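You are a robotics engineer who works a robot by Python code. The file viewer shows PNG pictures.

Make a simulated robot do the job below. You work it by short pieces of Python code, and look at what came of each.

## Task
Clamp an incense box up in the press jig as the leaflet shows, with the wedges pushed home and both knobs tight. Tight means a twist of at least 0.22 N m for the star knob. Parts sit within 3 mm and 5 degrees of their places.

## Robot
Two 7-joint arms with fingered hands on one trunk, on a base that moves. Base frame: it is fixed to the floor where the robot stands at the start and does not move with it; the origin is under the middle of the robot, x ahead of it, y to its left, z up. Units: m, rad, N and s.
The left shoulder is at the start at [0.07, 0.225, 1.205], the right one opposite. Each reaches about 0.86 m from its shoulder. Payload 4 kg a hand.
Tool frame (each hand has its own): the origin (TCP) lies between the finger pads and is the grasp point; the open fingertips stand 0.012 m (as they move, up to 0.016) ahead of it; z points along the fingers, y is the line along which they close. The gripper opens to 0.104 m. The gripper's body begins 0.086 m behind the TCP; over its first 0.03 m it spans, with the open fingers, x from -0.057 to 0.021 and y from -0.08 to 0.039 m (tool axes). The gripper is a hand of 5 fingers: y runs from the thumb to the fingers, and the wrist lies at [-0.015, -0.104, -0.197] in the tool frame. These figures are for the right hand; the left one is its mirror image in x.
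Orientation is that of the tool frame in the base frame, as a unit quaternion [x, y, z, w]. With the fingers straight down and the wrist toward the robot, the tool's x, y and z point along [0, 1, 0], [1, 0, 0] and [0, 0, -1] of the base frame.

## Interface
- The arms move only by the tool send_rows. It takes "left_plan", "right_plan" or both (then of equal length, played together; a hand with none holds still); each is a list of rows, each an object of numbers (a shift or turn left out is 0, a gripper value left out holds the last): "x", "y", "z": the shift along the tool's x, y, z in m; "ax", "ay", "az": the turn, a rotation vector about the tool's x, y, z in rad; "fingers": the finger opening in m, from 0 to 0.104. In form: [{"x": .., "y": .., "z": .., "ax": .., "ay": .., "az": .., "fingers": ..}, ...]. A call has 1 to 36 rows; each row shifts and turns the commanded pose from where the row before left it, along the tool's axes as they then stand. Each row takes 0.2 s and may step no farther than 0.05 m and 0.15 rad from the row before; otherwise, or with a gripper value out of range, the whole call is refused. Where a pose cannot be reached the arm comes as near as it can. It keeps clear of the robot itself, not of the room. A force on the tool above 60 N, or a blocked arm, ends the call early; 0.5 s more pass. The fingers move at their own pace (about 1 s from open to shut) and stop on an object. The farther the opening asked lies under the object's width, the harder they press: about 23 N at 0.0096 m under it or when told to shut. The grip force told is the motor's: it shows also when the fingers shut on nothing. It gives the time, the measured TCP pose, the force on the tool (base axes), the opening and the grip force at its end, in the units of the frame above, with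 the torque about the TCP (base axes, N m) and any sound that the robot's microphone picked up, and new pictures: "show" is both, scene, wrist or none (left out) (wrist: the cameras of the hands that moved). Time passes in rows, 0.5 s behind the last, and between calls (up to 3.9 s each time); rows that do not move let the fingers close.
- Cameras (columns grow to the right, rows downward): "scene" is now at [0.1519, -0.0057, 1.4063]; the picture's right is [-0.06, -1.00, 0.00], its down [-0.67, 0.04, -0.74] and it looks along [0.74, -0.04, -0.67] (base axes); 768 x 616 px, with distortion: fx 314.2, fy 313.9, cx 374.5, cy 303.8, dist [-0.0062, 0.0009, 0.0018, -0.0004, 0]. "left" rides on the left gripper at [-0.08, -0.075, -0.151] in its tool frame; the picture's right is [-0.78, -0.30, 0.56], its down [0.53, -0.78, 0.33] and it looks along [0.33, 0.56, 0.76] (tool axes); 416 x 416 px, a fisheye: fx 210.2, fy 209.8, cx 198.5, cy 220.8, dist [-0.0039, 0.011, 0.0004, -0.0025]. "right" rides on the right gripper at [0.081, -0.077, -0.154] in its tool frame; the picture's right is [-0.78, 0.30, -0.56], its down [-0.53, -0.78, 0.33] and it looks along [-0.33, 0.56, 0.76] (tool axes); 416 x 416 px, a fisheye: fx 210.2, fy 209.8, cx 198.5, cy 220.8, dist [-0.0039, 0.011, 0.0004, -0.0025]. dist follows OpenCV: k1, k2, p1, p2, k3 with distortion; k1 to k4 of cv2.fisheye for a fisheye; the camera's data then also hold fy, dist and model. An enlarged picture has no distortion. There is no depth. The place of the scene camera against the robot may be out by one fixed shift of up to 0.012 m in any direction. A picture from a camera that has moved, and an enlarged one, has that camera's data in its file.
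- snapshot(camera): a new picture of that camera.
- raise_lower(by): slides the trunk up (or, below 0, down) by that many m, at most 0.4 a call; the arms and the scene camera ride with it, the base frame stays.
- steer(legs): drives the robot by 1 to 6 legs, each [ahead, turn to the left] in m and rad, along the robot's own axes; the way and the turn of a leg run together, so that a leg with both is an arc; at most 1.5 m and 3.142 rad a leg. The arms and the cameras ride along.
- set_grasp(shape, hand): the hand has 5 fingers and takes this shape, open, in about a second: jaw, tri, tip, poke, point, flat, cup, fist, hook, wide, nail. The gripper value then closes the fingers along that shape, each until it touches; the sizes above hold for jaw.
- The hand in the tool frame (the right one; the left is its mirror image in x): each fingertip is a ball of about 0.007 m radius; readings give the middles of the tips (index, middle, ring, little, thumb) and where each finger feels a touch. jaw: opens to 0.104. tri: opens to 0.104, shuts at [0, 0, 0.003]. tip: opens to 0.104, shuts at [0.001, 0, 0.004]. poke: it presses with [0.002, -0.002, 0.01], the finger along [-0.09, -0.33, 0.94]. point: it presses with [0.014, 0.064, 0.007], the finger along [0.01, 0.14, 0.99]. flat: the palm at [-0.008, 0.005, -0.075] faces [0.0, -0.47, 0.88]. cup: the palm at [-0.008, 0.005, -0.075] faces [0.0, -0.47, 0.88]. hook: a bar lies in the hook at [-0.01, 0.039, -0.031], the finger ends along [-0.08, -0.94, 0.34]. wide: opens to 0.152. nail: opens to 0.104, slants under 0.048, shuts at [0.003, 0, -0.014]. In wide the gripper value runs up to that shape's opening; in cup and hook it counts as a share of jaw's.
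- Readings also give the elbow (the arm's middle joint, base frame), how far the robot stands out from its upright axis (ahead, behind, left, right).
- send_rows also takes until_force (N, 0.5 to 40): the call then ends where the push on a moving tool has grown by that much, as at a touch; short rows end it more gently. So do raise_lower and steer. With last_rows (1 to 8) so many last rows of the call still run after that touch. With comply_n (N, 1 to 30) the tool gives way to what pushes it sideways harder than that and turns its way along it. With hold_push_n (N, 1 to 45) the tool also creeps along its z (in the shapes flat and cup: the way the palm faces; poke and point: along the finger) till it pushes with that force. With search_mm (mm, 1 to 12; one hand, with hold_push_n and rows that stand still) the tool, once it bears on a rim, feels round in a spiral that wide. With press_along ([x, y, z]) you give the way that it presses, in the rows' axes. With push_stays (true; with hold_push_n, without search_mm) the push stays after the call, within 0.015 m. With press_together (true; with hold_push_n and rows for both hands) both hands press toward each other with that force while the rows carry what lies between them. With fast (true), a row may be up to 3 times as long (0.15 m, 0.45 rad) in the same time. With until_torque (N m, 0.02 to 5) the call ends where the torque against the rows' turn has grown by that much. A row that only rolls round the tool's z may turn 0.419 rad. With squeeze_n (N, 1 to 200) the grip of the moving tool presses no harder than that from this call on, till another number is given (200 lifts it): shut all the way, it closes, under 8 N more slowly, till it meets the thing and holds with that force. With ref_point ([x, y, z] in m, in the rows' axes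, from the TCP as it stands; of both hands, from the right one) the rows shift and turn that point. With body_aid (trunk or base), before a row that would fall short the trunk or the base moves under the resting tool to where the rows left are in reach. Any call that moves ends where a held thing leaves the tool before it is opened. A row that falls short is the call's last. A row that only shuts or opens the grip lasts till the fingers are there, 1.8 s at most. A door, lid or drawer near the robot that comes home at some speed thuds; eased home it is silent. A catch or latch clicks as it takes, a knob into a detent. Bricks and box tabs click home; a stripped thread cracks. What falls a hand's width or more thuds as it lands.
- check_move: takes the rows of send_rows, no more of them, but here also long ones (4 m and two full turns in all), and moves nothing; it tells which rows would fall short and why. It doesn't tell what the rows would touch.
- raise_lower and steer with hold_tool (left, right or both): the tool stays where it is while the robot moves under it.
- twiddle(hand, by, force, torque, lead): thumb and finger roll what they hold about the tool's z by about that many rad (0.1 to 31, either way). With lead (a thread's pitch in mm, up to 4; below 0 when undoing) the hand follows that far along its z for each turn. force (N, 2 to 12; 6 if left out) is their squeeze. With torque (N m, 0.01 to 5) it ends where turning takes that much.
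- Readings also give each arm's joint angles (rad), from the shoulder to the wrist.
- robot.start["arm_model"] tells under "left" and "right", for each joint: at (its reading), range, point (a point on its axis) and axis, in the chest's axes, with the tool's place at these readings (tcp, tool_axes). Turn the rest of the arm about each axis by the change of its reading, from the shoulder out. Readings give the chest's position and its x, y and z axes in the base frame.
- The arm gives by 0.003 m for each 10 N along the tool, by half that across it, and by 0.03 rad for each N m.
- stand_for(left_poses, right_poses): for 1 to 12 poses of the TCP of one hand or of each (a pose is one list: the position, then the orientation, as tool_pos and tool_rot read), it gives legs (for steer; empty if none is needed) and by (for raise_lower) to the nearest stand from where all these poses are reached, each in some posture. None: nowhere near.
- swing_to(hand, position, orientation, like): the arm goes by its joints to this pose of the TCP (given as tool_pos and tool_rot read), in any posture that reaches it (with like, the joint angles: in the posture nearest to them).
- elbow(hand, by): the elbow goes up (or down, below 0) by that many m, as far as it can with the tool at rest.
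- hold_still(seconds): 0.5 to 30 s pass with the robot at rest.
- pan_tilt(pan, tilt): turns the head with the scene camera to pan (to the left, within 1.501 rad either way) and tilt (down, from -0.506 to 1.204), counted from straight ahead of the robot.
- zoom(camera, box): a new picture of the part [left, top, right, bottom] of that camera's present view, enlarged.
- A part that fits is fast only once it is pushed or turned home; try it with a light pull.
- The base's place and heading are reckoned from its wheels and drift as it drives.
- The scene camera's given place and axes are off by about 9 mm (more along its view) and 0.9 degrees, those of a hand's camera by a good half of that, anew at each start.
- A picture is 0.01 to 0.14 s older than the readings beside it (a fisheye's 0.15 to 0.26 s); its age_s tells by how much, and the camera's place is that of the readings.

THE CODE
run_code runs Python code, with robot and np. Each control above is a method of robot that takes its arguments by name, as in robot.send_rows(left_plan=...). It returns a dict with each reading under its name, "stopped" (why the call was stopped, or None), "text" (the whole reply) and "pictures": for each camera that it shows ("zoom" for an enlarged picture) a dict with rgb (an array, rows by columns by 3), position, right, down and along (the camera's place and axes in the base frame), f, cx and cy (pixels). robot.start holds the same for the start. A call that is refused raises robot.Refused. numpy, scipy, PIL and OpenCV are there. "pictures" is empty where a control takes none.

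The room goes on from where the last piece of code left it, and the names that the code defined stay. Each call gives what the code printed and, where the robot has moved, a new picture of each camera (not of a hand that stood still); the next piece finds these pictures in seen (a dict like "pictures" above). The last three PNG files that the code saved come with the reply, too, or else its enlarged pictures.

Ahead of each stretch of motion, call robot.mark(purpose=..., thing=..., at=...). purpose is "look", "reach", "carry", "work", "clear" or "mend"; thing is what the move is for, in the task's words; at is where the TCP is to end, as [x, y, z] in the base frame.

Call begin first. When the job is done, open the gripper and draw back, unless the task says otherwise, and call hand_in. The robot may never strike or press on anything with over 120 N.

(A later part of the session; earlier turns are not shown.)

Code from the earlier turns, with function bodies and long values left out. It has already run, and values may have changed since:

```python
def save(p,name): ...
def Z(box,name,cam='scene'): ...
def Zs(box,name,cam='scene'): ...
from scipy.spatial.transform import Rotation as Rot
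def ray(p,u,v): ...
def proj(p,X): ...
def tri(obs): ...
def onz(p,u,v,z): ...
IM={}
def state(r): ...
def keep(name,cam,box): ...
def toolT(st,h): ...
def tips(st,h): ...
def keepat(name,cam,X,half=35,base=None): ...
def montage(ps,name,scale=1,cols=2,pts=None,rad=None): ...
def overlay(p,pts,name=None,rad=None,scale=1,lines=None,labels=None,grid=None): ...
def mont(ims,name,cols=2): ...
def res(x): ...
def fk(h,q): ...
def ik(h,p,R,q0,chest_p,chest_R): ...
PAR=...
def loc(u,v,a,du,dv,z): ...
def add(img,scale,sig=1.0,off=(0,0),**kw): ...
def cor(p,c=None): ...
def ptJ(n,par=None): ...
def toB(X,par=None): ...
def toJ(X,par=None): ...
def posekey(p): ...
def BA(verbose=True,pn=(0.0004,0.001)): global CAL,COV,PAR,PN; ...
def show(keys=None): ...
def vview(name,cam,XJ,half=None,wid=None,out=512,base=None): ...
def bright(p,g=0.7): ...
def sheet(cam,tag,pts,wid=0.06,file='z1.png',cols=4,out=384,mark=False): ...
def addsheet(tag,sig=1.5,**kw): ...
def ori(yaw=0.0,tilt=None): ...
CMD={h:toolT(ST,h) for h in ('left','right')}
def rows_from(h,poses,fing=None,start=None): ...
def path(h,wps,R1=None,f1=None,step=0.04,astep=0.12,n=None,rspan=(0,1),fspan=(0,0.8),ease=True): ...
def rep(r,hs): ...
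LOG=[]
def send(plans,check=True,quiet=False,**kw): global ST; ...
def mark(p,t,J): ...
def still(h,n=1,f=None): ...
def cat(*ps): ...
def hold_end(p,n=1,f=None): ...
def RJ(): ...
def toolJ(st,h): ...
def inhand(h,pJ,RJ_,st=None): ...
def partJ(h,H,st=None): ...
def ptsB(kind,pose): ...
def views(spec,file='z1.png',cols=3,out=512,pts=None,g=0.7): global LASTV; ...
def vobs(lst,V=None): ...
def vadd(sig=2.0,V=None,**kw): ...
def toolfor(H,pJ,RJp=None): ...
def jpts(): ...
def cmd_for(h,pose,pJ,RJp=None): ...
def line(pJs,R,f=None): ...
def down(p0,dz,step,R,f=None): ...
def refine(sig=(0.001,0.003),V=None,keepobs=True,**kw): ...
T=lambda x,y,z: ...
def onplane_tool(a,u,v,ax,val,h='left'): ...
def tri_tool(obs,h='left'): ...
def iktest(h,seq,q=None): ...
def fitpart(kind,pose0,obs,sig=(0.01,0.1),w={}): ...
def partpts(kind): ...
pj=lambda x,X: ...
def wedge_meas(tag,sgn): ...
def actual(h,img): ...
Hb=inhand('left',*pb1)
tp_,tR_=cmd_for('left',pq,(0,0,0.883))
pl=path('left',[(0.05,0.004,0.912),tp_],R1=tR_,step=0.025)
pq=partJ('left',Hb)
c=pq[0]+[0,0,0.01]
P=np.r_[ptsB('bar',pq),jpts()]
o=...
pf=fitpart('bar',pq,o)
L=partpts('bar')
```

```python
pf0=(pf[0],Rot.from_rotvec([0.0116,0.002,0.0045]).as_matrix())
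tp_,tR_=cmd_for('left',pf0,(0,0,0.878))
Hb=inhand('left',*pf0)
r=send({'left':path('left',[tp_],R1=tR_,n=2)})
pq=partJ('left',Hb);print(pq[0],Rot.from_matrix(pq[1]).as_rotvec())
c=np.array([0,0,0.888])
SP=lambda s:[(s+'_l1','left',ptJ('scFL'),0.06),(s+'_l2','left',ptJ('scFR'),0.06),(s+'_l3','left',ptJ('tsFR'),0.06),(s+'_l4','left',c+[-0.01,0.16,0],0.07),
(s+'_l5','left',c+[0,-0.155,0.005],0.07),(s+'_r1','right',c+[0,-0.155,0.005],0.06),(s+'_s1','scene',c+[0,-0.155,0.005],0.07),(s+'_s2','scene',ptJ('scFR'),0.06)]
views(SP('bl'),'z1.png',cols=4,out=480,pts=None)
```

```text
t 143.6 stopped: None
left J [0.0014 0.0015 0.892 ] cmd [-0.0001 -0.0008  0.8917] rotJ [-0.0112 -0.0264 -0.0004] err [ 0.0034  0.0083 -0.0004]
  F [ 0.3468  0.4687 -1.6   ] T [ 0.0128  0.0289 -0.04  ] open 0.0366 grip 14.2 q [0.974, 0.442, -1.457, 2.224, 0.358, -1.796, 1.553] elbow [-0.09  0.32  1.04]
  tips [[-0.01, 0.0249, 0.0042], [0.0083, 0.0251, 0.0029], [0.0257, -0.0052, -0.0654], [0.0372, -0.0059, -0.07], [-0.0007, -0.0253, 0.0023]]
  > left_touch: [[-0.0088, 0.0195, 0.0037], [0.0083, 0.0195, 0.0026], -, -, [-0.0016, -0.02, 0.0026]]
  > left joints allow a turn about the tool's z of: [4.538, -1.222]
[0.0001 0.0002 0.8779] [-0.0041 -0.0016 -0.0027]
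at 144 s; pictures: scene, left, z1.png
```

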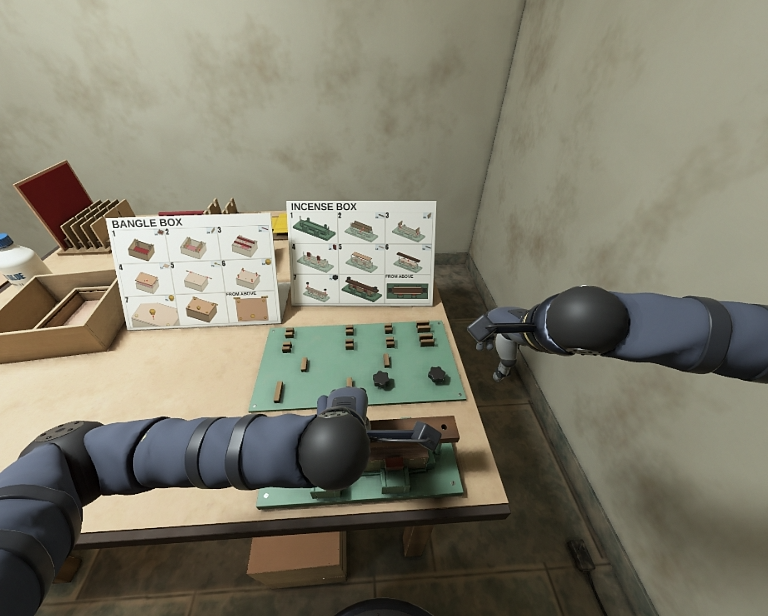

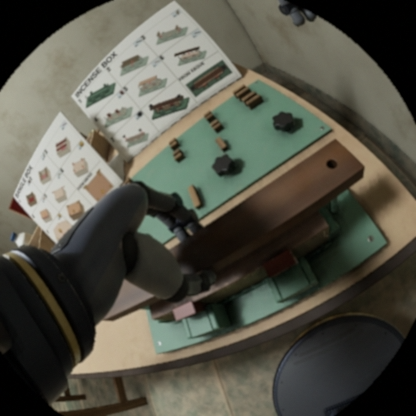

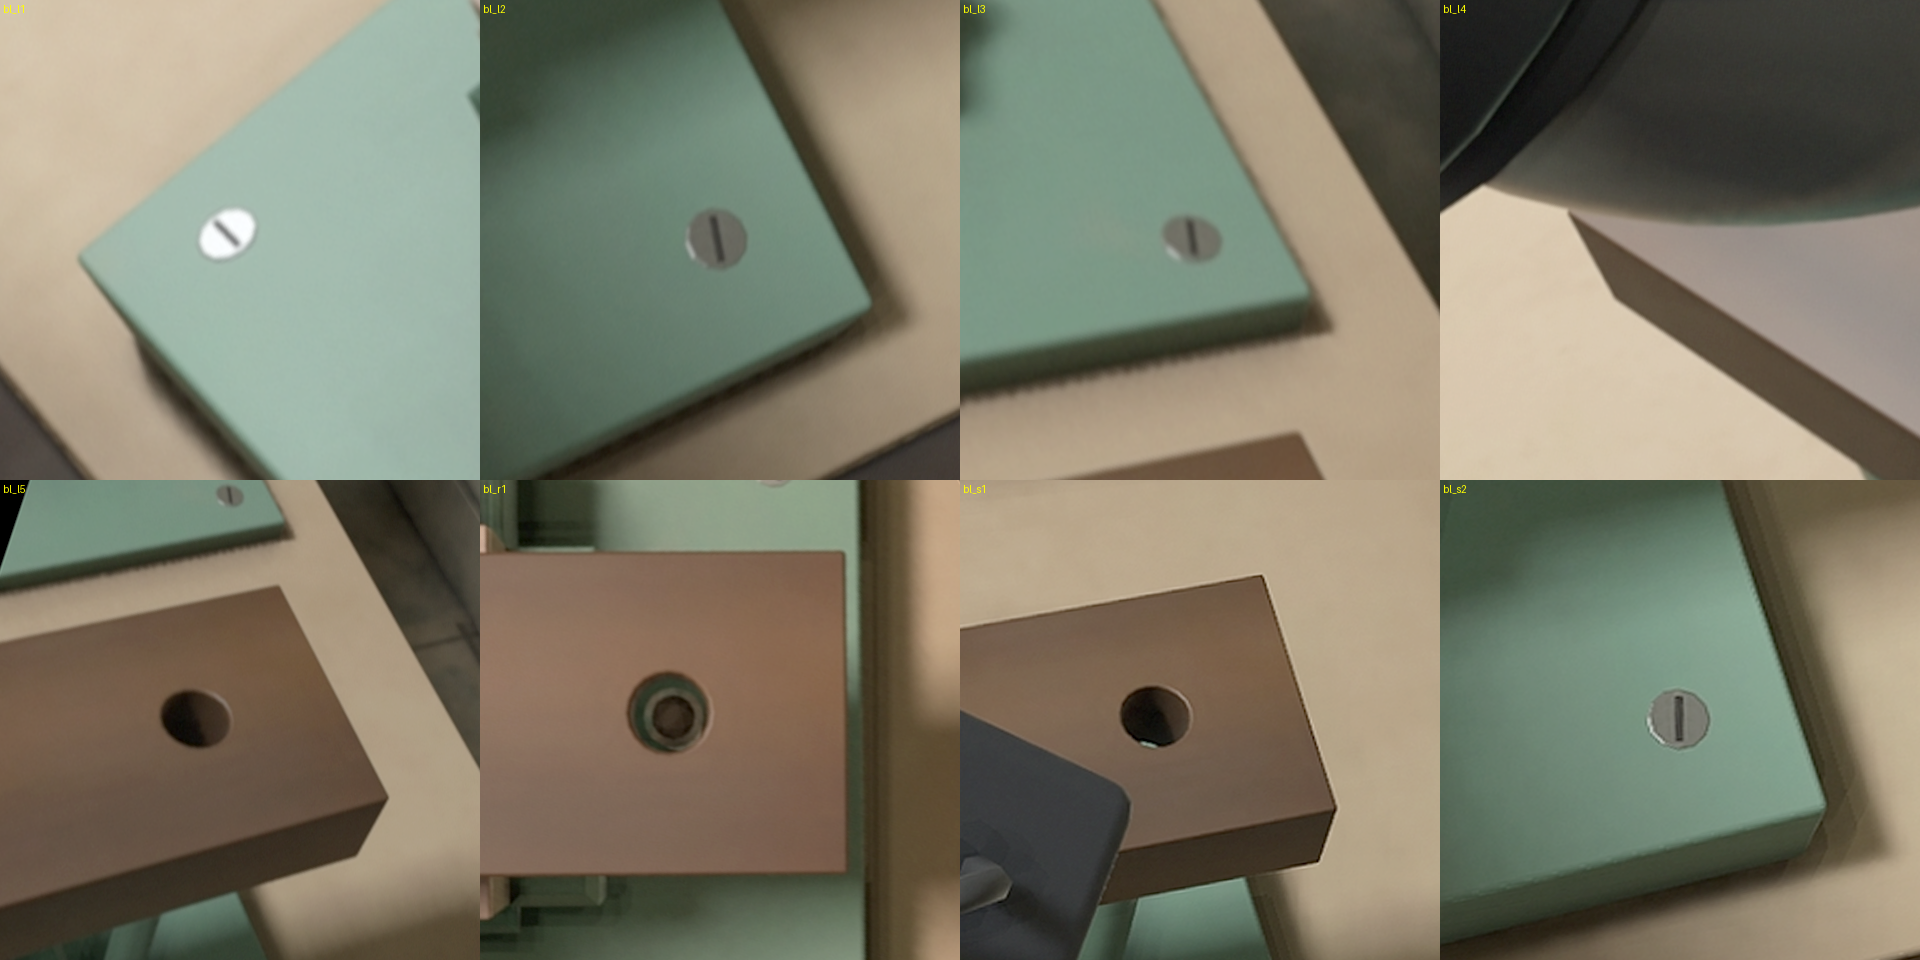

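```python
for a in LASTV[0]: IM[a]['pk']=posekey(IM[a])
refine(keepobs=False,scFL=(227,234),scFR=(716,238),tsFR=(1192,238))
o=vobs([('FL',1568,211),('bL',1616,298),('BR',279,586),('FR',388,797),('bR',356,855),('hR',196,718),('BR',845,551),('FR',846,872),('hR',670,712),('BR',1262,575),('FR',1336,809),('bR',1319,861),('hR',1156,716)])
pf=fitpart('bar',pq,o)
for k in ('hL','hR'): print(k,pf[0]+pf[1]@(L[k]*[1,1,0]))
print(proj(cor(IM['bl_r1']),toB(ptJ('rodR'))),(674-480,717-480))
```

```text
cam left [-0.      0.     -0.0009 -0.0021 -0.0008 -0.0024] res [ 0.5  0.1  0.   0.7 -0.2 -0.3]
part [ 0.0007 -0.0004  0.8774] rot [ 0.0051 -0.0036  0.0008] shift [ 0.0006 -0.0006 -0.0005  0.0091 -0.0021  0.0034] sd [0.0002 0.0002 0.0002 0.002  0.0114 0.0011]
 res [-0.  -0.2  0.1  0.1 -0.4 -0.3 -0.3 -0.8 -0.7 -0.7  0.6 -0.1 -0.6  0.8  0.  -0.4 -0.1  0.4  0.4  0.9  0.6  0.2 -0.   0.6  0.7  0.8]
hL [0.0006 0.148  0.8782]
hR [ 0.0008 -0.1487  0.8767]
[[188.159  243.3094]] (194, 237)
at 144 s; pictures: none, as the robot has not moved
```

```python
Hb=inhand('left',*pf)
p0=toJ(CMD['left'][0])+[-0.0005,0.0002,0];R=CMD['left'][1]
r=send({'left':down(p0,0.011,0.003,R)},until_force=3)
pq=partJ('left',Hb);print(pq[0],Rot.from_matrix(pq[1]).as_rotvec())
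c=pq[0]+[0,0,0.01]
views([('bm_l4','left',c+[-0.01,0.16,0],0.07),('bm_l5','left',c+[0,-0.155,0.005],0.07),('bm_r1','right',c+[0,-0.155,0.005],0.06),('bm_s1','scene',c+[0,-0.155,0.005],0.07)],'z1.png',cols=4,out=480,pts=ptsB('bar',pq))
```

```text
t 144.8 stopped: None
left J [-0.0003  0.0014  0.8817] cmd [-0.0006 -0.0006  0.8807] rotJ [-0.0084 -0.0265  0.001 ] err [0.0062 0.0082 0.001 ]
  F [-0.3661 -0.6678 -2.1   ] T [ 0.0189 -0.0119  0.    ] open 0.0366 grip 14.1 q [0.955, 0.447, -1.475, 2.213, 0.33, -1.775, 1.559] elbow [-0.09  0.32  1.03]
  tips [[-0.01, 0.0249, 0.0042], [0.0083, 0.0251, 0.0029], [0.0257, -0.0052, -0.0654], [0.0372, -0.0059, -0.07], [-0.0007, -0.0253, 0.0023]]
  > left_touch: [[-0.0091, 0.0204, 0.004], [0.0082, 0.0198, 0.0036], -, -, [-0.0013, -0.0202, 0.0035]]
  > left joints allow a turn about the tool's z of: [4.538, -1.222]
[-0.0009 -0.0005  0.8671] [ 0.0079 -0.0037  0.0021]
at 145 s; pictures: scene, left, z1.png
```

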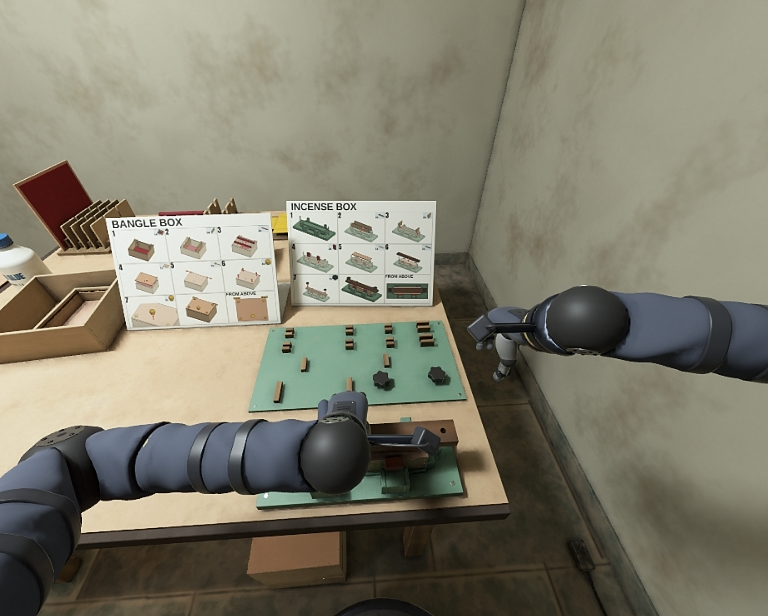

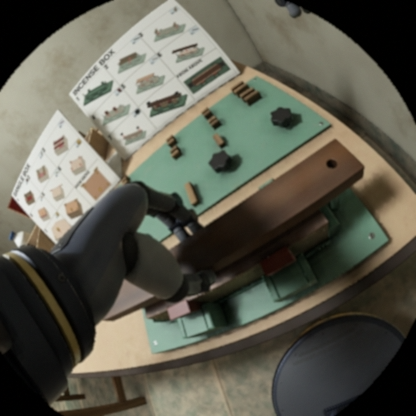

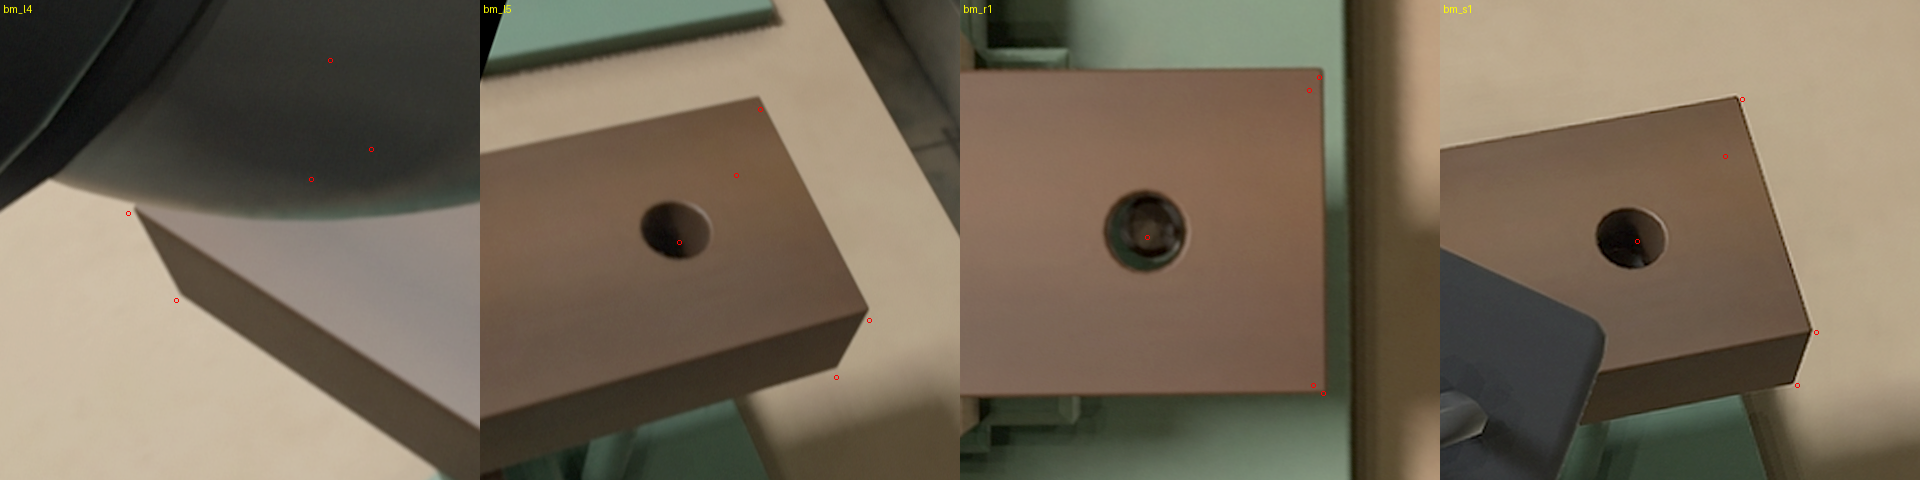

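```python
p0=toJ(CMD['left'][0])+[0.0005,-0.0002,0];R=CMD['left'][1]
r=send({'left':cat(down(p0,0.015,0.005,R),down(p0-[0,0,0.015],0.007,0.002,R))},until_force=3.5)
pq=partJ('left',Hb);print(pq[0],Rot.from_matrix(pq[1]).as_rotvec())
c=pq[0]+[0,0,0.01]
views([('bm_l4','left',c+[-0.01,0.14,0],0.11),('bm_l5','left',c+[0,-0.14,0.0],0.11),('bm_r1','right',c+[0,-0.14,0.0],0.1),('bm_s1','scene',c+[0,-0.14,0.0],0.11)],'z1.png',cols=4,out=480,pts=ptsB('bar',(np.array([0,0,0.8485]),np.eye(3))))
```

```text
t 146.3 stopped: stopped in row 5 (left hand): the force on the tool changed by as much as was asked; the commanded pose now lies on the row's line, as far along as the tool got
left J [0.0009 0.0011 0.8682] cmd [0.0009 0.0011 0.8682] rotJ [-0.0084 -0.0265 -0.0018] err [0. 0. 0.]
  F [ 0.8476 -0.5845 -2.1   ] T [ 0.0398 -0.0039 -0.07  ] open 0.0367 grip 14.6 q [0.934, 0.45, -1.491, 2.19, 0.3, -1.747, 1.557] elbow [-0.1   0.33  1.03]
  tips [[-0.01, 0.0249, 0.0042], [0.0096, 0.0243, 0.003], [0.0244, -0.0055, -0.0661], [0.0365, -0.0045, -0.0697], [-0.0007, -0.0253, 0.0023]]
  > left_touch: [[-0.0082, 0.0198, 0.0036], [0.009, 0.0204, 0.0033], -, -, [-0.0011, -0.0202, 0.0026]]
  > left joints allow a turn about the tool's z of: [4.538, -0.349]
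  > stopped in row 5 (left hand): the force on the tool changed by as much as was asked; the commanded pose now lies on the row's line, as far along as the tool got
[ 0.0002 -0.0008  0.8536] [ 0.0079 -0.0038 -0.0007]
at 146 s; pictures: scene, left, z1.png
```

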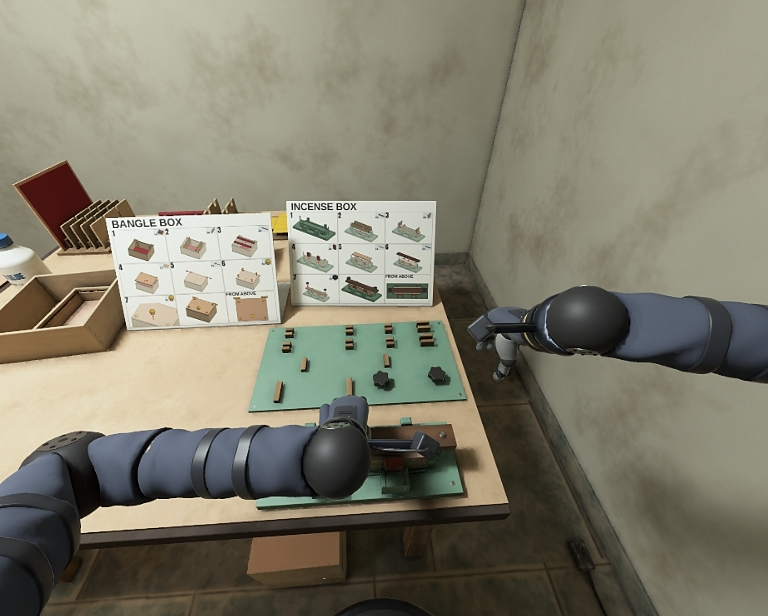

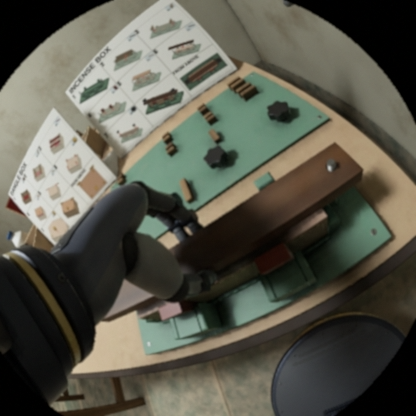

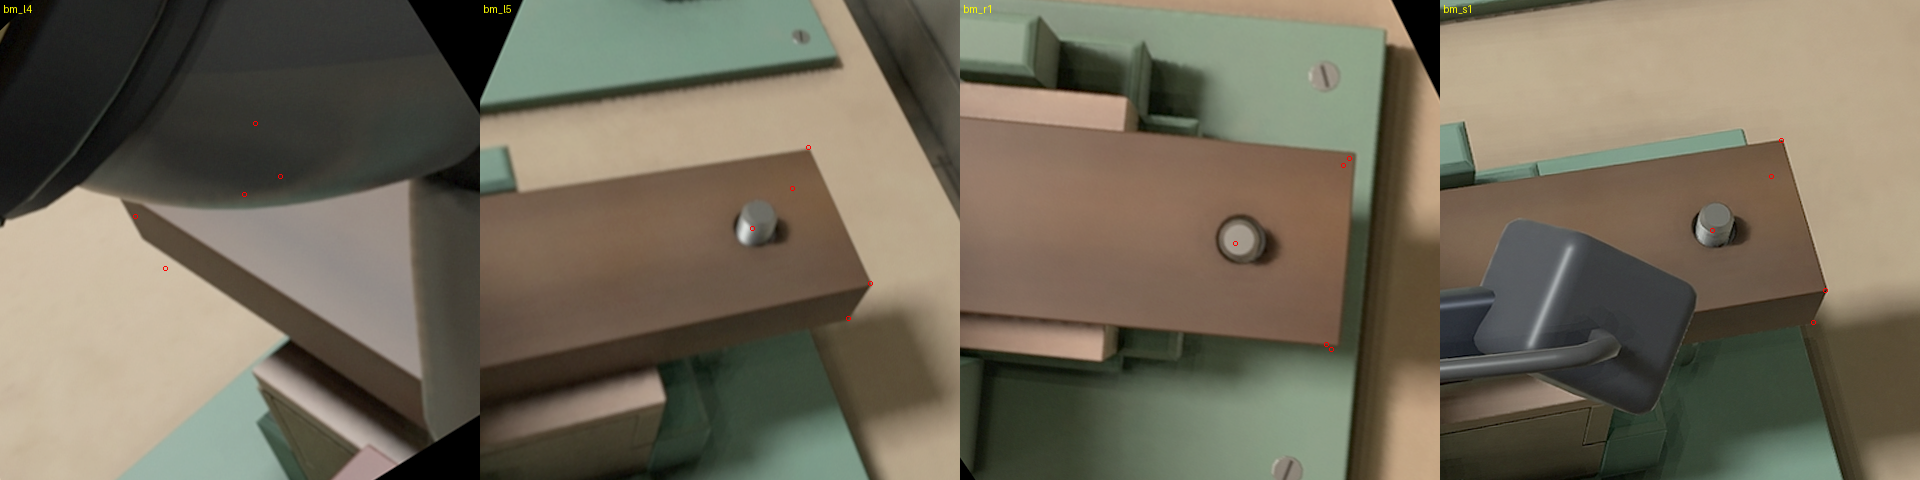

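```python
c=np.array([0,0,0.862])
views(SP('bn'),'z1.png',cols=4,out=480,pts=None)
```

```text
at 146 s; pictures: z1.png
```

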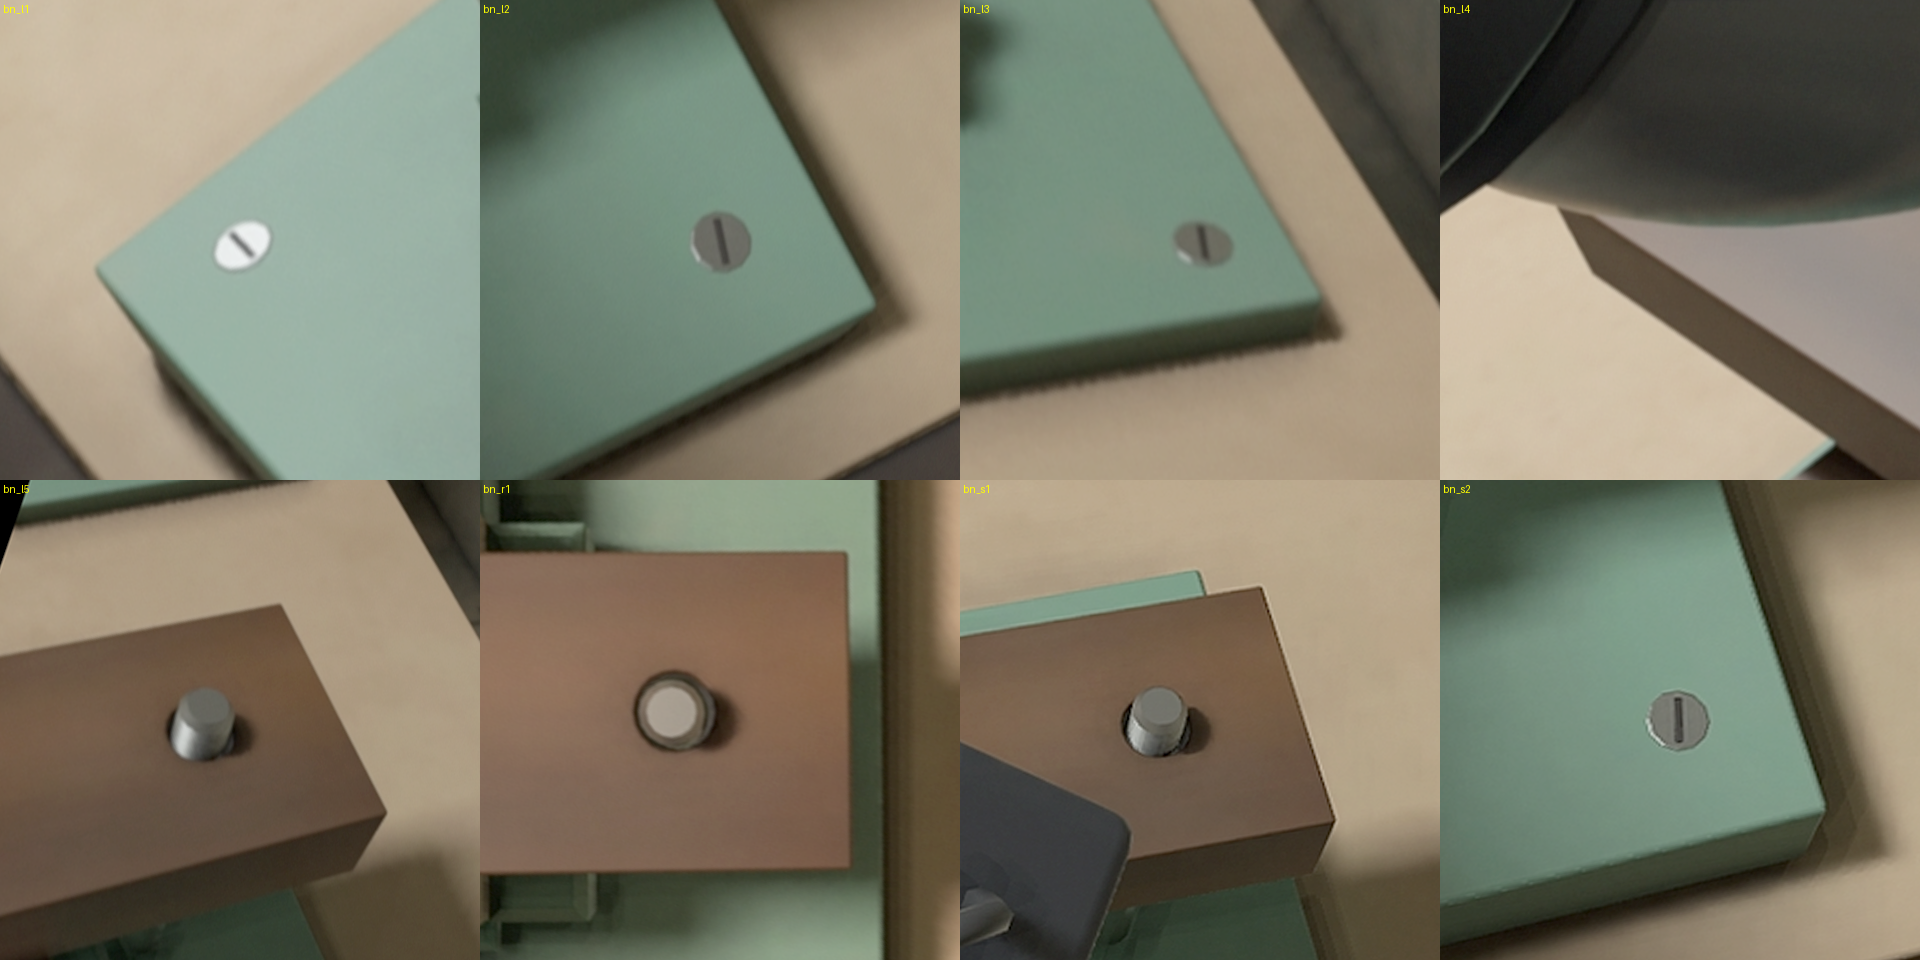

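```python
for a in LASTV[0]: IM[a]['pk']=posekey(IM[a])
refine(keepobs=False,scFL=(243,245),scFR=(721,241),tsFR=(1203,243),rodR=(207,708))
o=vobs([('bL',1594,273),('BR',281,604),('FR',387,813),('bR',354,870),('BR',847,552),('FR',851,868),('hR',674,710),('BR',1261,587),('FR',1335,820),('bR',1314,872)])
pf=fitpart('bar',pq,o)
for k in ('hL','hR'): print(k,pf[0]+pf[1]@(L[k]*[1,1,0]))
print(LOG[-1][3][:600])
```

```text
cam left [0.0002 0.0003 0.0006 0.0004 0.0002 0.0005] res [-0.1 -0.1  0.3  0.1 -0.   0.1 -0.3 -0.3]
part [-0.0002 -0.0005  0.8539] rot [ 0.0432 -0.0007  0.0077] shift [-0.0005  0.0003  0.0003  0.0353  0.003   0.0084] sd [0.0002 0.0002 0.0003 0.0023 0.0131 0.0013]
 res [ 0.   0.   0.   0.6  0.1 -0.7 -1.  -0.6 -0.6  0.8 -0.4 -0.4  0.3  0.7  0.7  0.2  0.8 -0.   0.2 -0. ]
hL [-0.0014  0.1477  0.8603]
hR [ 0.0009 -0.1487  0.8475]
time: 146.3
left_tool_pos: [0.7523, 0.0781, 0.8682]
left_tool_rot: [0.673, 0.74, 0.007, 0.012]
left_contact_force: [0.9, -0.5, -2.1]
left_wrist_torque: [0.04, 0.0, -0.07]
left_opening: 0.0367
left_gripper_force: 14.6
left_shape: tri
left_fingertips: [[-0.01, 0.0249, 0.0042], [0.0096, 0.0243, 0.003], [0.0244, -0.0055, -0.0661], [0.0365, -0.0045, -0.0697], [-0.0007, -0.0253, 0.0023]]
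left_touch: [[-0.0082, 0.0198, 0.0036], [0.009, 0.0204, 0.0033], -, -, [-0.0011, -0.0202, 0.0026]]
left_joint angles: [0.934, 0.45, -1.491, 2.19, 0.3, -1.747, 1.557]
left_elbow: [0.6246, 0.3917, 1.0262]
right_tool_p
at 146 s; pictures: none, as the robot has not moved
```

```python
Hb=inhand('left',*pf)
pf0=(pf[0],Rot.from_rotvec([0.0432,0,0.0105]).as_matrix())
seq=[((0.0002,-0.0001,0.854),[0.043,0,0.004]),((0.0002,0,0.854),[0.043,0,0]),((0.0002,0,0.8525),[0.03,0,0]),((0.0002,0,0.851),[0.018,0,0]),((0.0002,0,0.8495),[0.007,0,0]),((0.0002,0,0.848),[0,0,0]),((0.0002,0,0.847),[0,0,0])]
poses=[]
for p_,rv in seq:
    a,b=cmd_for('left',pf0,p_,Rot.from_rotvec(rv).as_matrix());poses.append((toB(a),b))
r=send({'left':(poses,[None]*len(poses))},until_force=5)
pq=partJ('left',Hb);print(pq[0],Rot.from_matrix(pq[1]).as_rotvec())
c=pq[0]+[0,0,0.01]
views([('bm_l4','left',c+[-0.01,0.14,0],0.11),('bm_l5','left',c+[0,-0.14,0.0],0.11),('bm_r1','right',c+[0,-0.14,0.0],0.1),('bm_s1','scene',c+[0,-0.14,0.0],0.11)],'z1.png',cols=4,out=480,pts=ptsB('bar',(np.array([0,0,0.8485]),np.eye(3))))
```

```text
t 148.3 stopped: stopped in row 7 (left hand): the force on the tool changed by as much as was asked; the commanded pose now lies on the row's line, as far along as the tool got
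left J [0.0015 0.0028 0.8637] cmd [0.0015 0.0028 0.8637] rotJ [-0.0521 -0.023  -0.0117] err [0. 0. 0.]
  F [ 0.488  -0.1478 -0.4   ] T [-0.001 -0.01  -0.02 ] open 0.035 grip 14.0 q [0.915, 0.485, -1.48, 2.197, 0.293, -1.682, 1.559] elbow [-0.1   0.34  1.02]
  tips [[-0.01, 0.0249, 0.0042], [0.0098, 0.0249, 0.0044], [0.0244, -0.0055, -0.0661], [0.0365, -0.0045, -0.0697], [-0.0007, -0.0253, 0.0023]]
  > left_touch: [[-0.0091, 0.0205, 0.0045], [0.0099, 0.0194, 0.0034], -, -, [-0.001, -0.0201, 0.0028]]
  > left joints allow a turn about the tool's z of: [4.538, -1.222]
  > stopped in row 7 (left hand): the force on the tool changed by as much as was asked; the commanded pose now lies on the row's line, as far along as the tool got
[0.0003 0.0007 0.8495] [-0.0004  0.0027 -0.0028]
at 148 s; pictures: scene, left, z1.png
```

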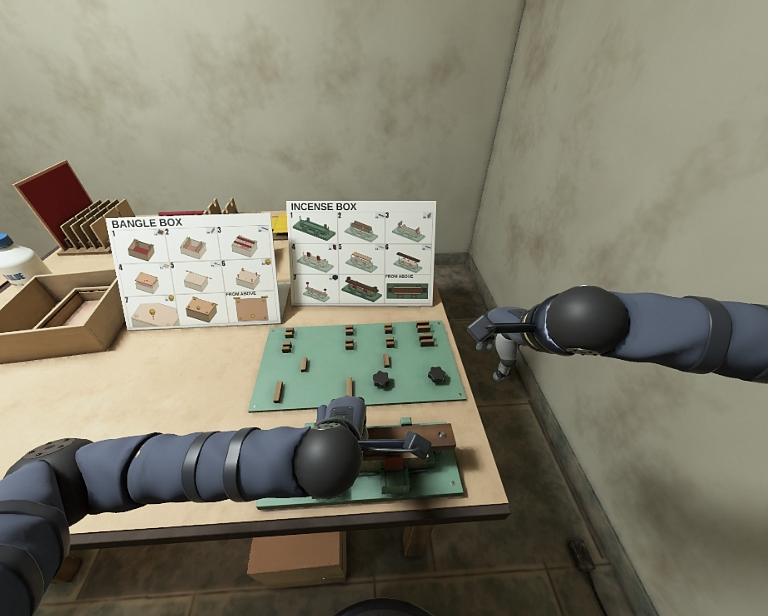

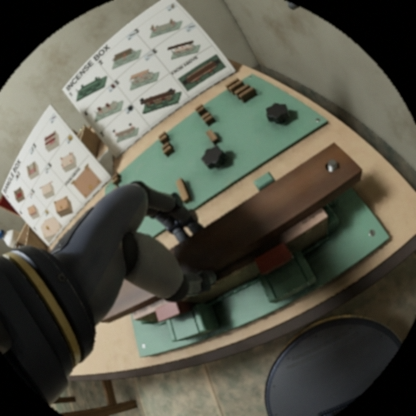

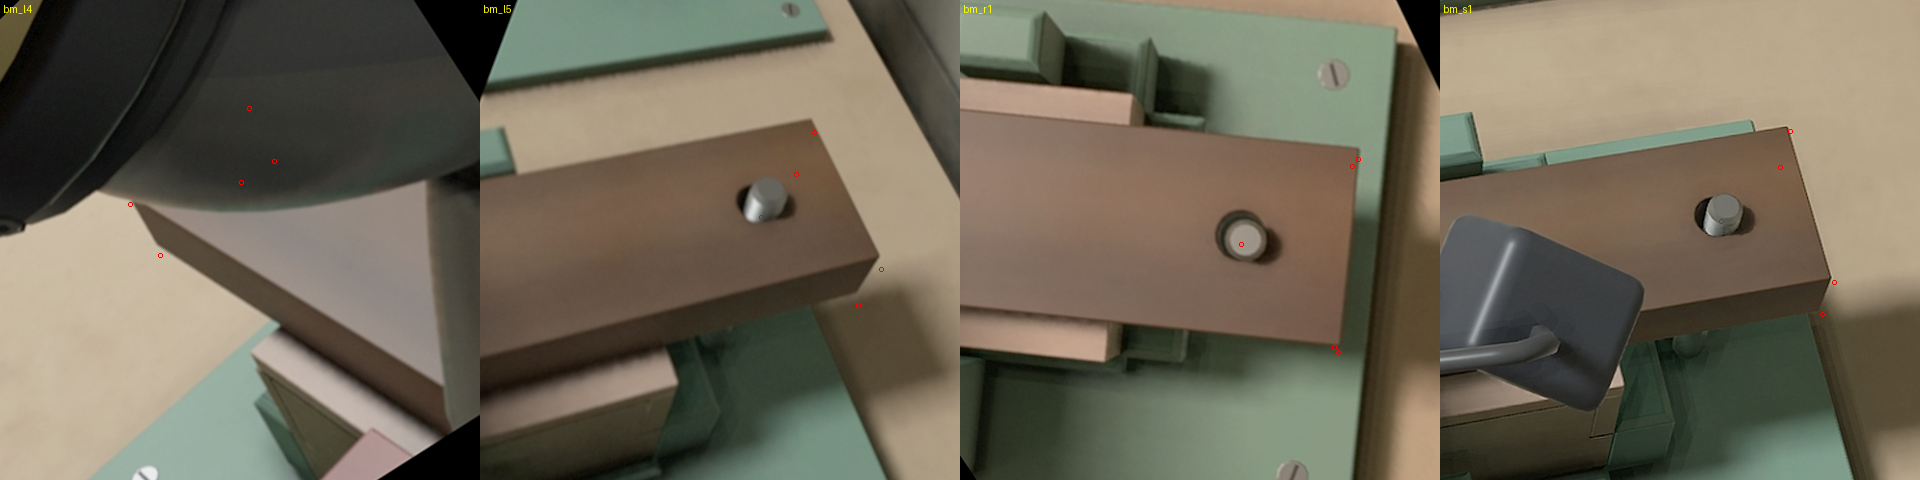

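```python
print(robot.start['arm_model']['left'].keys() if isinstance(robot.start['arm_model']['left'],dict) else '')
try:
    print([j['range'] for j in robot.start['arm_model']['left']['joints']])
except Exception as e: print(robot.start['arm_model']['left'])
iktest('left',[((0.167,-0.053,0.87),-0.3),((0.167,-0.053,0.807),-0.5),((0.167,-0.053,0.807),0.5),((0.08,0.05,0.91),0.0),((0,0.148,0.9),0.0),((0,0.148,0.885),-0.5),((0,0.148,0.885),-1.0),((0,0.148,0.885),-1.5),((0,0.148,0.885),-2.0),((0,0.148,0.885),-2.5),((0,0.148,0.885),-3.0),((0,0.148,0.885),-3.5),((0,0.148,0.885),-4.0),((0,0.148,0.885),-4.5)])
iktest('right',[((0.172,-0.183,0.87),0),((0.172,-0.183,0.807),0),((0.08,-0.16,0.91),0.3),((0,-0.148,0.9),0.6)]+[((0,-0.148,0.885),-0.5*i) for i in range(10)])
k1=np.array([PAR['k1u'],PAR['k1v'],PAR['kz']]);k2=np.array([PAR['k2u'],PAR['k2v'],PAR['kz']])
views([('ka_r1','right',k1-[0,0,0.008],0.065),('ka_l1','left',k1-[0,0,0.008],0.065),('ka_s1','scene',k1-[0,0,0.008],0.065),('ka_r2','right',k2-[0,0,0.008],0.065),('ka_l2','left',k2-[0,0,0.008],0.065),('ka_s2','scene',k2-[0,0,0.008],0.065)],'z1.png',cols=3,out=600,pts=toB(np.array([k1,k2])),g=0.5)
```

```text
dict_keys(['at', 'range', 'point', 'axis', 'slides', 'tcp', 'tool_axes'])
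{'at': [0.82065, 0.85469, -0.26581, 2.20627, 0.95784, -1.94098, 0.6805], 'range': [[-1.15192, 2.96706], [-0.40143, 2.56563], [-2.56563, 2.56563], [0.03491, 2.51327], [-2.86234, 2.86234], [-2.00713, 2.00713], [-3.00197, 3.00197]], 'point': [[0.0698, 0.155, 0.0001], [0.0698, 0.225, 0.0001], [0.1173, 0.2996, -0.0442], [0.2443, 0.4705, -0.1361], [0.2974, 0.4224, -0.0646], [0.3735, 0.2987, 0.0882], [0.4066, 0.2987, 0.0443]], 'axis': [[0.0, -1.0, 0.0], [0.6816, 0.0, 0.7317], [-0.4803, -0.7544, 0.4474], [0.3536, -0.6333, -0.6884], [-0.3609, 0.5866, -0.725], [-0.5024, -0.7773, -0.3788], [-0.6019, -0.0001, 0.7986]], 'slides': [False, False, False, False, False, False, False], 'tcp': [0.4779, 0.2837, -0.109], 'tool_axes': [[0.0, 1.0, 0.0001], [1.0, 0.0, 0.0001], [0.0001, 0.0001, -1.0]]}
left (0.167, -0.053, 0.87) -0.3 [ 1.11  0.29 -1.38  1.56  0.6  -1.23  1.  ] err 0.0 [-0.05  0.28  1.06] 0.483
left (0.167, -0.053, 0.807) -0.5 [ 1.05  0.31 -1.45  1.45  0.63 -0.97  0.8 ] err 0.0 [-0.06  0.28  1.05] 0.507
left (0.167, -0.053, 0.807) 0.5 [ 0.99  0.03 -1.37  1.26  0.32 -1.61  1.68] err 0.0 [-0.06  0.19  1.02] 0.541
left (0.08, 0.05, 0.91) 0.0 [ 1.06  0.58 -1.33  2.08  0.53 -1.6   1.36] err 0.0 [-0.09  0.37  1.07] 0.359
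left (0, 0.148, 0.9) 0.0 [ 0.95  0.99 -1.35  2.42  0.48 -1.5   1.4 ] err 0.0 [-0.18  0.46  1.09] 0.263
left (0, 0.148, 0.885) -0.5 [ 0.98  1.14 -1.4   2.35  0.66 -1.01  0.87] err 0.0 [-0.21  0.49  1.12] 0.285
left (0, 0.148, 0.885) -1.0 [ 1.04  1.18 -1.41  2.2   1.18 -0.78  0.06] err 0.0 [-0.21  0.5   1.13] 0.325
left (0, 0.148, 0.885) -1.5 [ 1.03  1.1  -1.33  2.02  1.67 -0.94 -0.74] err 0.0 [-0.19  0.49  1.12] 0.374
left (0, 0.148, 0.885) -2.0 [ 1.07  0.96 -1.31  1.84  1.87 -1.26 -1.26] err 0.0 [-0.16  0.46  1.11] 0.419
left (0, 0.148, 0.885) -2.5 [ 1.13  0.8  -1.35  1.71  1.91 -1.56 -1.64] err 0.0 [-0.12  0.42  1.11] 0.451
left (0, 0.148, 0.885) -3.0 [ 1.19  0.67 -1.42  1.64  1.86 -1.8  -1.99] err 0.0 [-0.09  0.39  1.11] 0.467
left (0, 0.148, 0.885) -3.5 [ 1.25  0.57 -1.51  1.65  1.74 -1.96 -2.34] err 0.0 [-0.07  0.36  1.11] 0.463
left (0, 0.148, 0.885) -4.0 [ 1.39  0.51 -1.72  1.75  1.64 -1.96 -2.7 ] err 0.0 [-0.05  0.34  1.15] 0.441
left (0, 0.148, 0.885) -4.5 [ 1.67  0.4  -2.08  1.93  1.57 -1.74 -2.95] err 9.0 [-0.03  0.31  1.22] 0.397
right (0.172, -0.183, 0.87) 0 [ 1.41  0.72 -1.79  1.77 -2.42  1.06 -1.78] err 0.0 [-0.09 -0.45  1.16] 0.436
right (0.172, -0.183, 0.807) 0 [ 1.3   0.67 -1.82  1.67 -2.54  0.97 -1.72] err 0.0 [-0.08 -0.44  1.13] 0.459
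right (0.08, -0.16, 0.91) 0.3 [ 1.49  0.87 -1.81  2.13 -2.4   1.05 -1.92] err 0.0 [-0.12 -0.49  1.18] 0.344
right (0, -0.148, 0.9) 0.6 [ 1.47  0.98 -1.88  2.34 -2.47  0.94 -2.08] err 0.0 [-0.14 -0.51  1.18] 0.288
right (0, -0.148, 0.885) -0.0 [ 1.32  0.78 -1.8   2.36 -2.64  1.48 -1.43] err 0.0 [-0.1  -0.47  1.14] 0.281
right (0, -0.148, 0.885) -0.5 [ 1.23  0.6  -1.7   2.27 -2.53  1.89 -1.01] err 0.0 [-0.08 -0.42  1.11] 0.306
right (0, -0.148, 0.885) -1.0 [ 1.42  0.43 -1.84  2.11 -2.13  1.96 -0.44] err 0.0 [-0.04 -0.37  1.15] 0.35
right (0, -0.148, 0.885) -1.5 [ 1.47  0.35 -1.85  1.92 -1.79  1.96 -0.03] err 0.0 [-0.03 -0.34  1.17] 0.399
right (0, -0.148, 0.885) -2.0 [ 1.43  0.34 -1.79  1.75 -1.56  1.96  0.31] err 0.0 [-0.03 -0.34  1.16] 0.441
right (0, -0.148, 0.885) -2.5 [ 1.4   0.39 -1.71  1.63 -1.37  1.9   0.65] err 0.0 [-0.04 -0.36  1.15] 0.469
right (0, -0.148, 0.885) -3.0 [ 1.36  0.48 -1.65  1.58 -1.23  1.76  0.99] err 0.0 [-0.05 -0.38  1.14] 0.479
right (0, -0.148, 0.885) -3.5 [ 1.33  0.61 -1.6   1.63 -1.15  1.55  1.33] err 0.0 [-0.07 -0.42  1.14] 0.469
right (0, -0.148, 0.885) -4.0 [ 1.3   0.77 -1.58  1.75 -1.16  1.27  1.71] err 0.0 [-0.1  -0.46  1.14] 0.441
right (0, -0.148, 0.885) -4.5 [ 1.27  0.91 -1.59  1.93 -1.31  0.96  2.19] err 0.0 [-0.14 -0.5   1.14] 0.399
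at 148 s; pictures: z1.png
```

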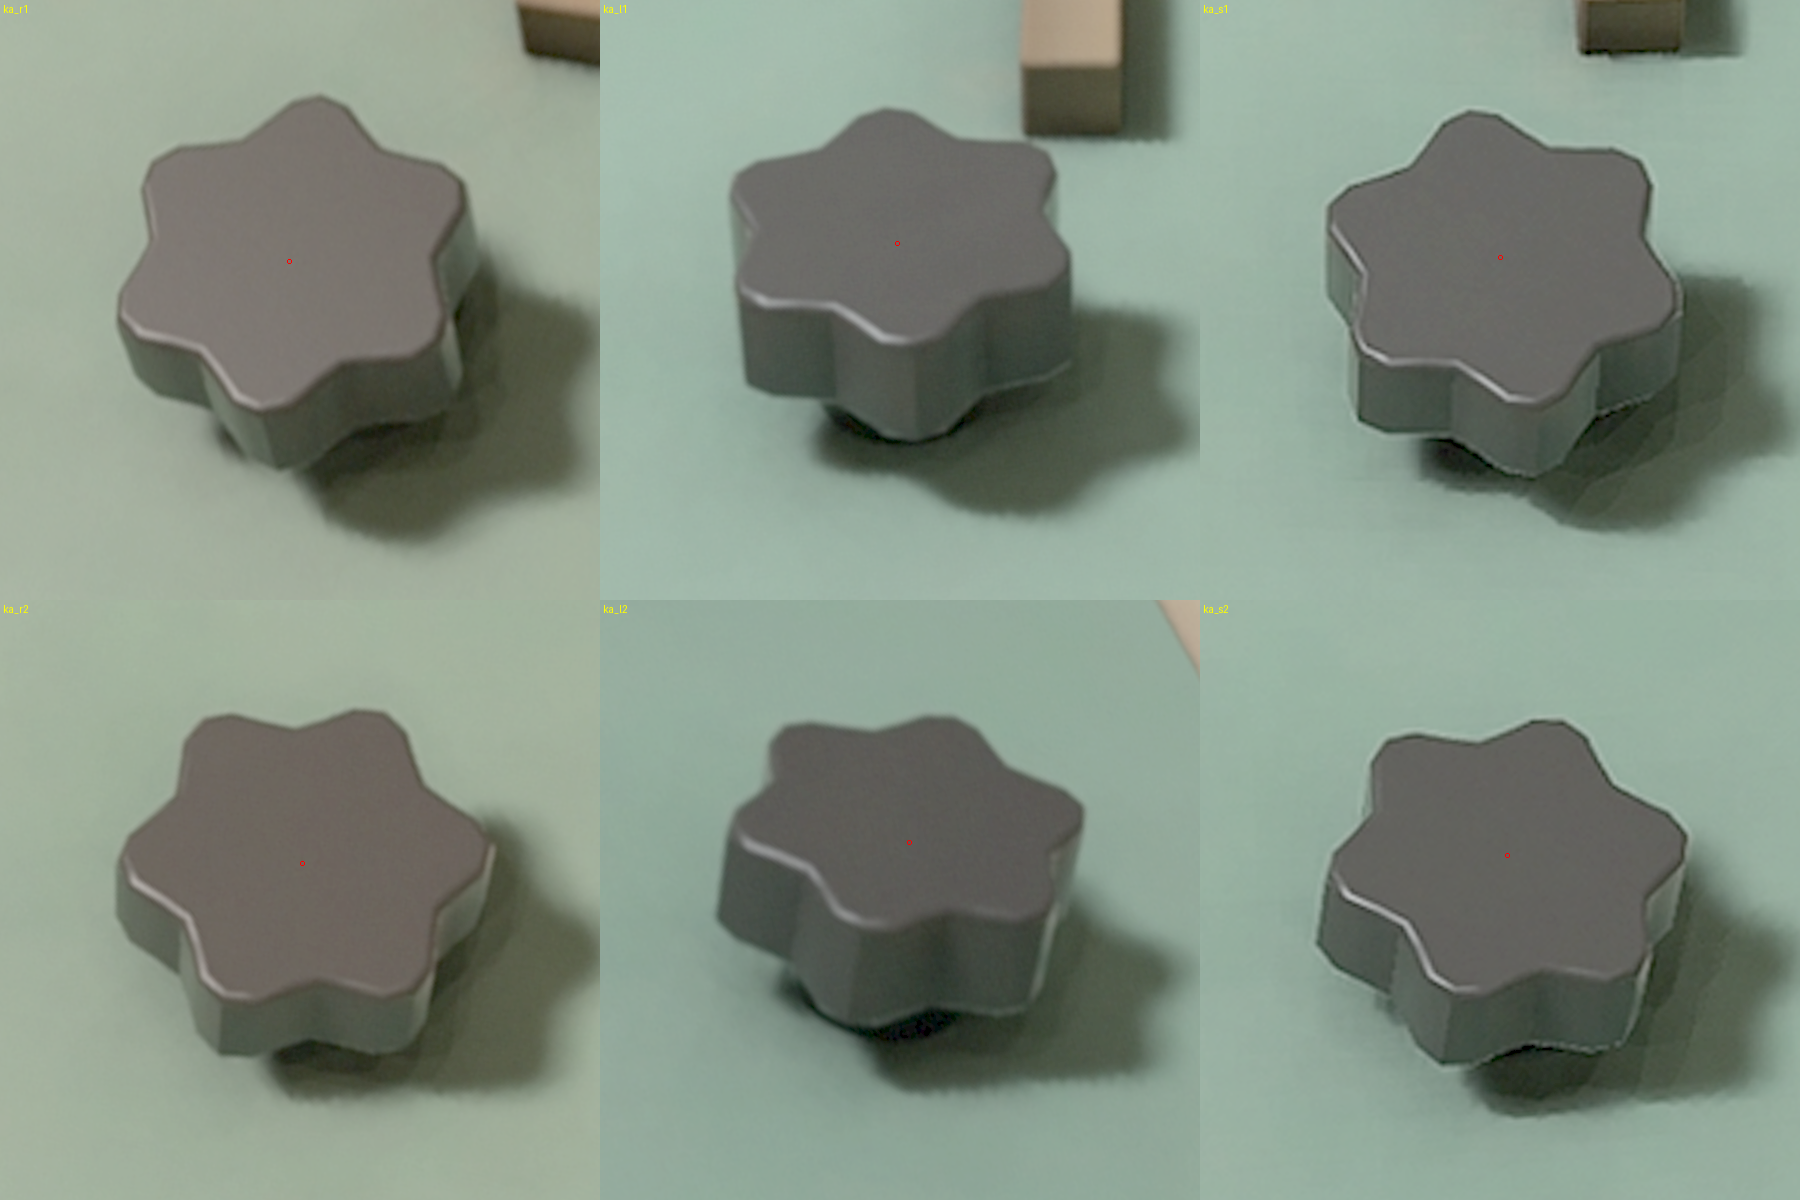

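```python
for a in LASTV[0]: IM[a]['pk']=posekey(IM[a])
def onJ(u,v,z):
    a,n,uu,vv=vobs([('x',u,v)])[0];c=cor(IM[a])
    d=np.array(c['along'])+np.array(c['right'])*(uu-c['cx'])/c['f']+np.array(c['down'])*(vv-c['cy'])/c['f']
    p=np.array(c['position']);return toJ(p+d*(z-p[2])/d[2])
sets={'r1v':[(245,140),(381,150),(436,260),(340,367),(203,350),(152,241)],'r1l':[(320,96),(463,185),(435,342),(262,408),(122,312),(150,165)],
's1v':[(1412,167),(1548,148),(1645,236),(1597,350),(1455,363),(1366,272)],'s1l':[(1474,111),(1641,158),(1678,295),(1527,403),(1360,343),(1328,207)],
'l1v':[(822,148),(955,139),(1043,210),(980,300),(833,305),(757,234)],
'r2v':[(296,729),(424,785),(436,912),(315,982),(188,918),(178,795)],'r2l':[(392,712),(492,846),(418,991),(215,993),(122,863),(200,720)],
's2v':[(1481,743),(1613,785),(1645,905),(1545,972),(1408,923),(1372,805)],'l2v':[(874,731),(1005,765),(1051,852),(948,912),(812,871),(771,778)]}
for z in (0.811,0.813):
  for k,s in sets.items():
    X=np.array([onJ(u,v,z) for u,v in s]);cc=X.mean(0);d=X-cc;an=np.arctan2(d[:,1],d[:,0])
    print(z,k,cc.round(4),'R',np.hypot(d[:,0],d[:,1]).mean().round(4),'ang',np.degrees(np.angle(np.exp(6j*an).sum())/6).round(1))
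# star thickness: valley top and bottom in left view
for (u,v),(u2,v2) in [((833,305),(836,398)),((1455,363),(1452,432)),((812,871),(793,960))]:
    X=onJ(u,v,0.812);print([(t,(onJ(u2,v2,0.812-t)-X)[:2].round(4)) for t in (0.012,0.014,0.016)])
```

```text
0.811 r1v [ 0.1686 -0.0528  0.811 ] R 0.0153 ang -22.8
0.811 r1l [ 0.1687 -0.0526  0.811 ] R 0.0195 ang 7.3
0.811 s1v [ 0.1674 -0.0531  0.811 ] R 0.0152 ang -23.1
0.811 s1l [ 0.1679 -0.0529  0.811 ] R 0.0195 ang 7.3
0.811 l1v [ 0.1708 -0.0527  0.811 ] R 0.0154 ang -22.3
0.811 r2v [ 0.1737 -0.1831  0.811 ] R 0.0153 ang -1.0
0.811 r2l [ 0.1737 -0.1831  0.811 ] R 0.0199 ang 29.0
0.811 s2v [ 0.1724 -0.183   0.811 ] R 0.0154 ang -1.6
0.811 l2v [ 0.1765 -0.1839  0.811 ] R 0.0156 ang -0.2
0.813 r1v [ 0.1675 -0.0534  0.813 ] R 0.0152 ang -22.8
0.813 r1l [ 0.1676 -0.0532  0.813 ] R 0.0194 ang 7.3
0.813 s1v [ 0.166 -0.053  0.813] R 0.0152 ang -23.1
0.813 s1l [ 0.1665 -0.0527  0.813 ] R 0.0194 ang 7.3
0.813 l1v [ 0.1684 -0.0529  0.813 ] R 0.0152 ang -22.3
0.813 r2v [ 0.1725 -0.1829  0.813 ] R 0.0152 ang -1.0
0.813 r2l [ 0.1725 -0.1829  0.813 ] R 0.0197 ang 29.0
0.813 s2v [ 0.1709 -0.1824  0.813 ] R 0.0154 ang -1.6
0.813 l2v [ 0.1741 -0.1829  0.813 ] R 0.0154 ang -0.2
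[(0.012, array([-0.0013,  0.0001])), (0.014, array([0.0008, 0.0004])), (0.016, array([0.0029, 0.0006]))]
[(0.012, array([-0.0008,  0.0001])), (0.014, array([0.0005, 0.    ])), (0.016, array([ 0.0019, -0.0001]))]
[(0.012, array([-0.0003,  0.0007])), (0.014, array([ 0.002 , -0.0001])), (0.016, array([ 0.0042, -0.0009]))]
at 148 s; pictures: none, as the robot has not moved
```

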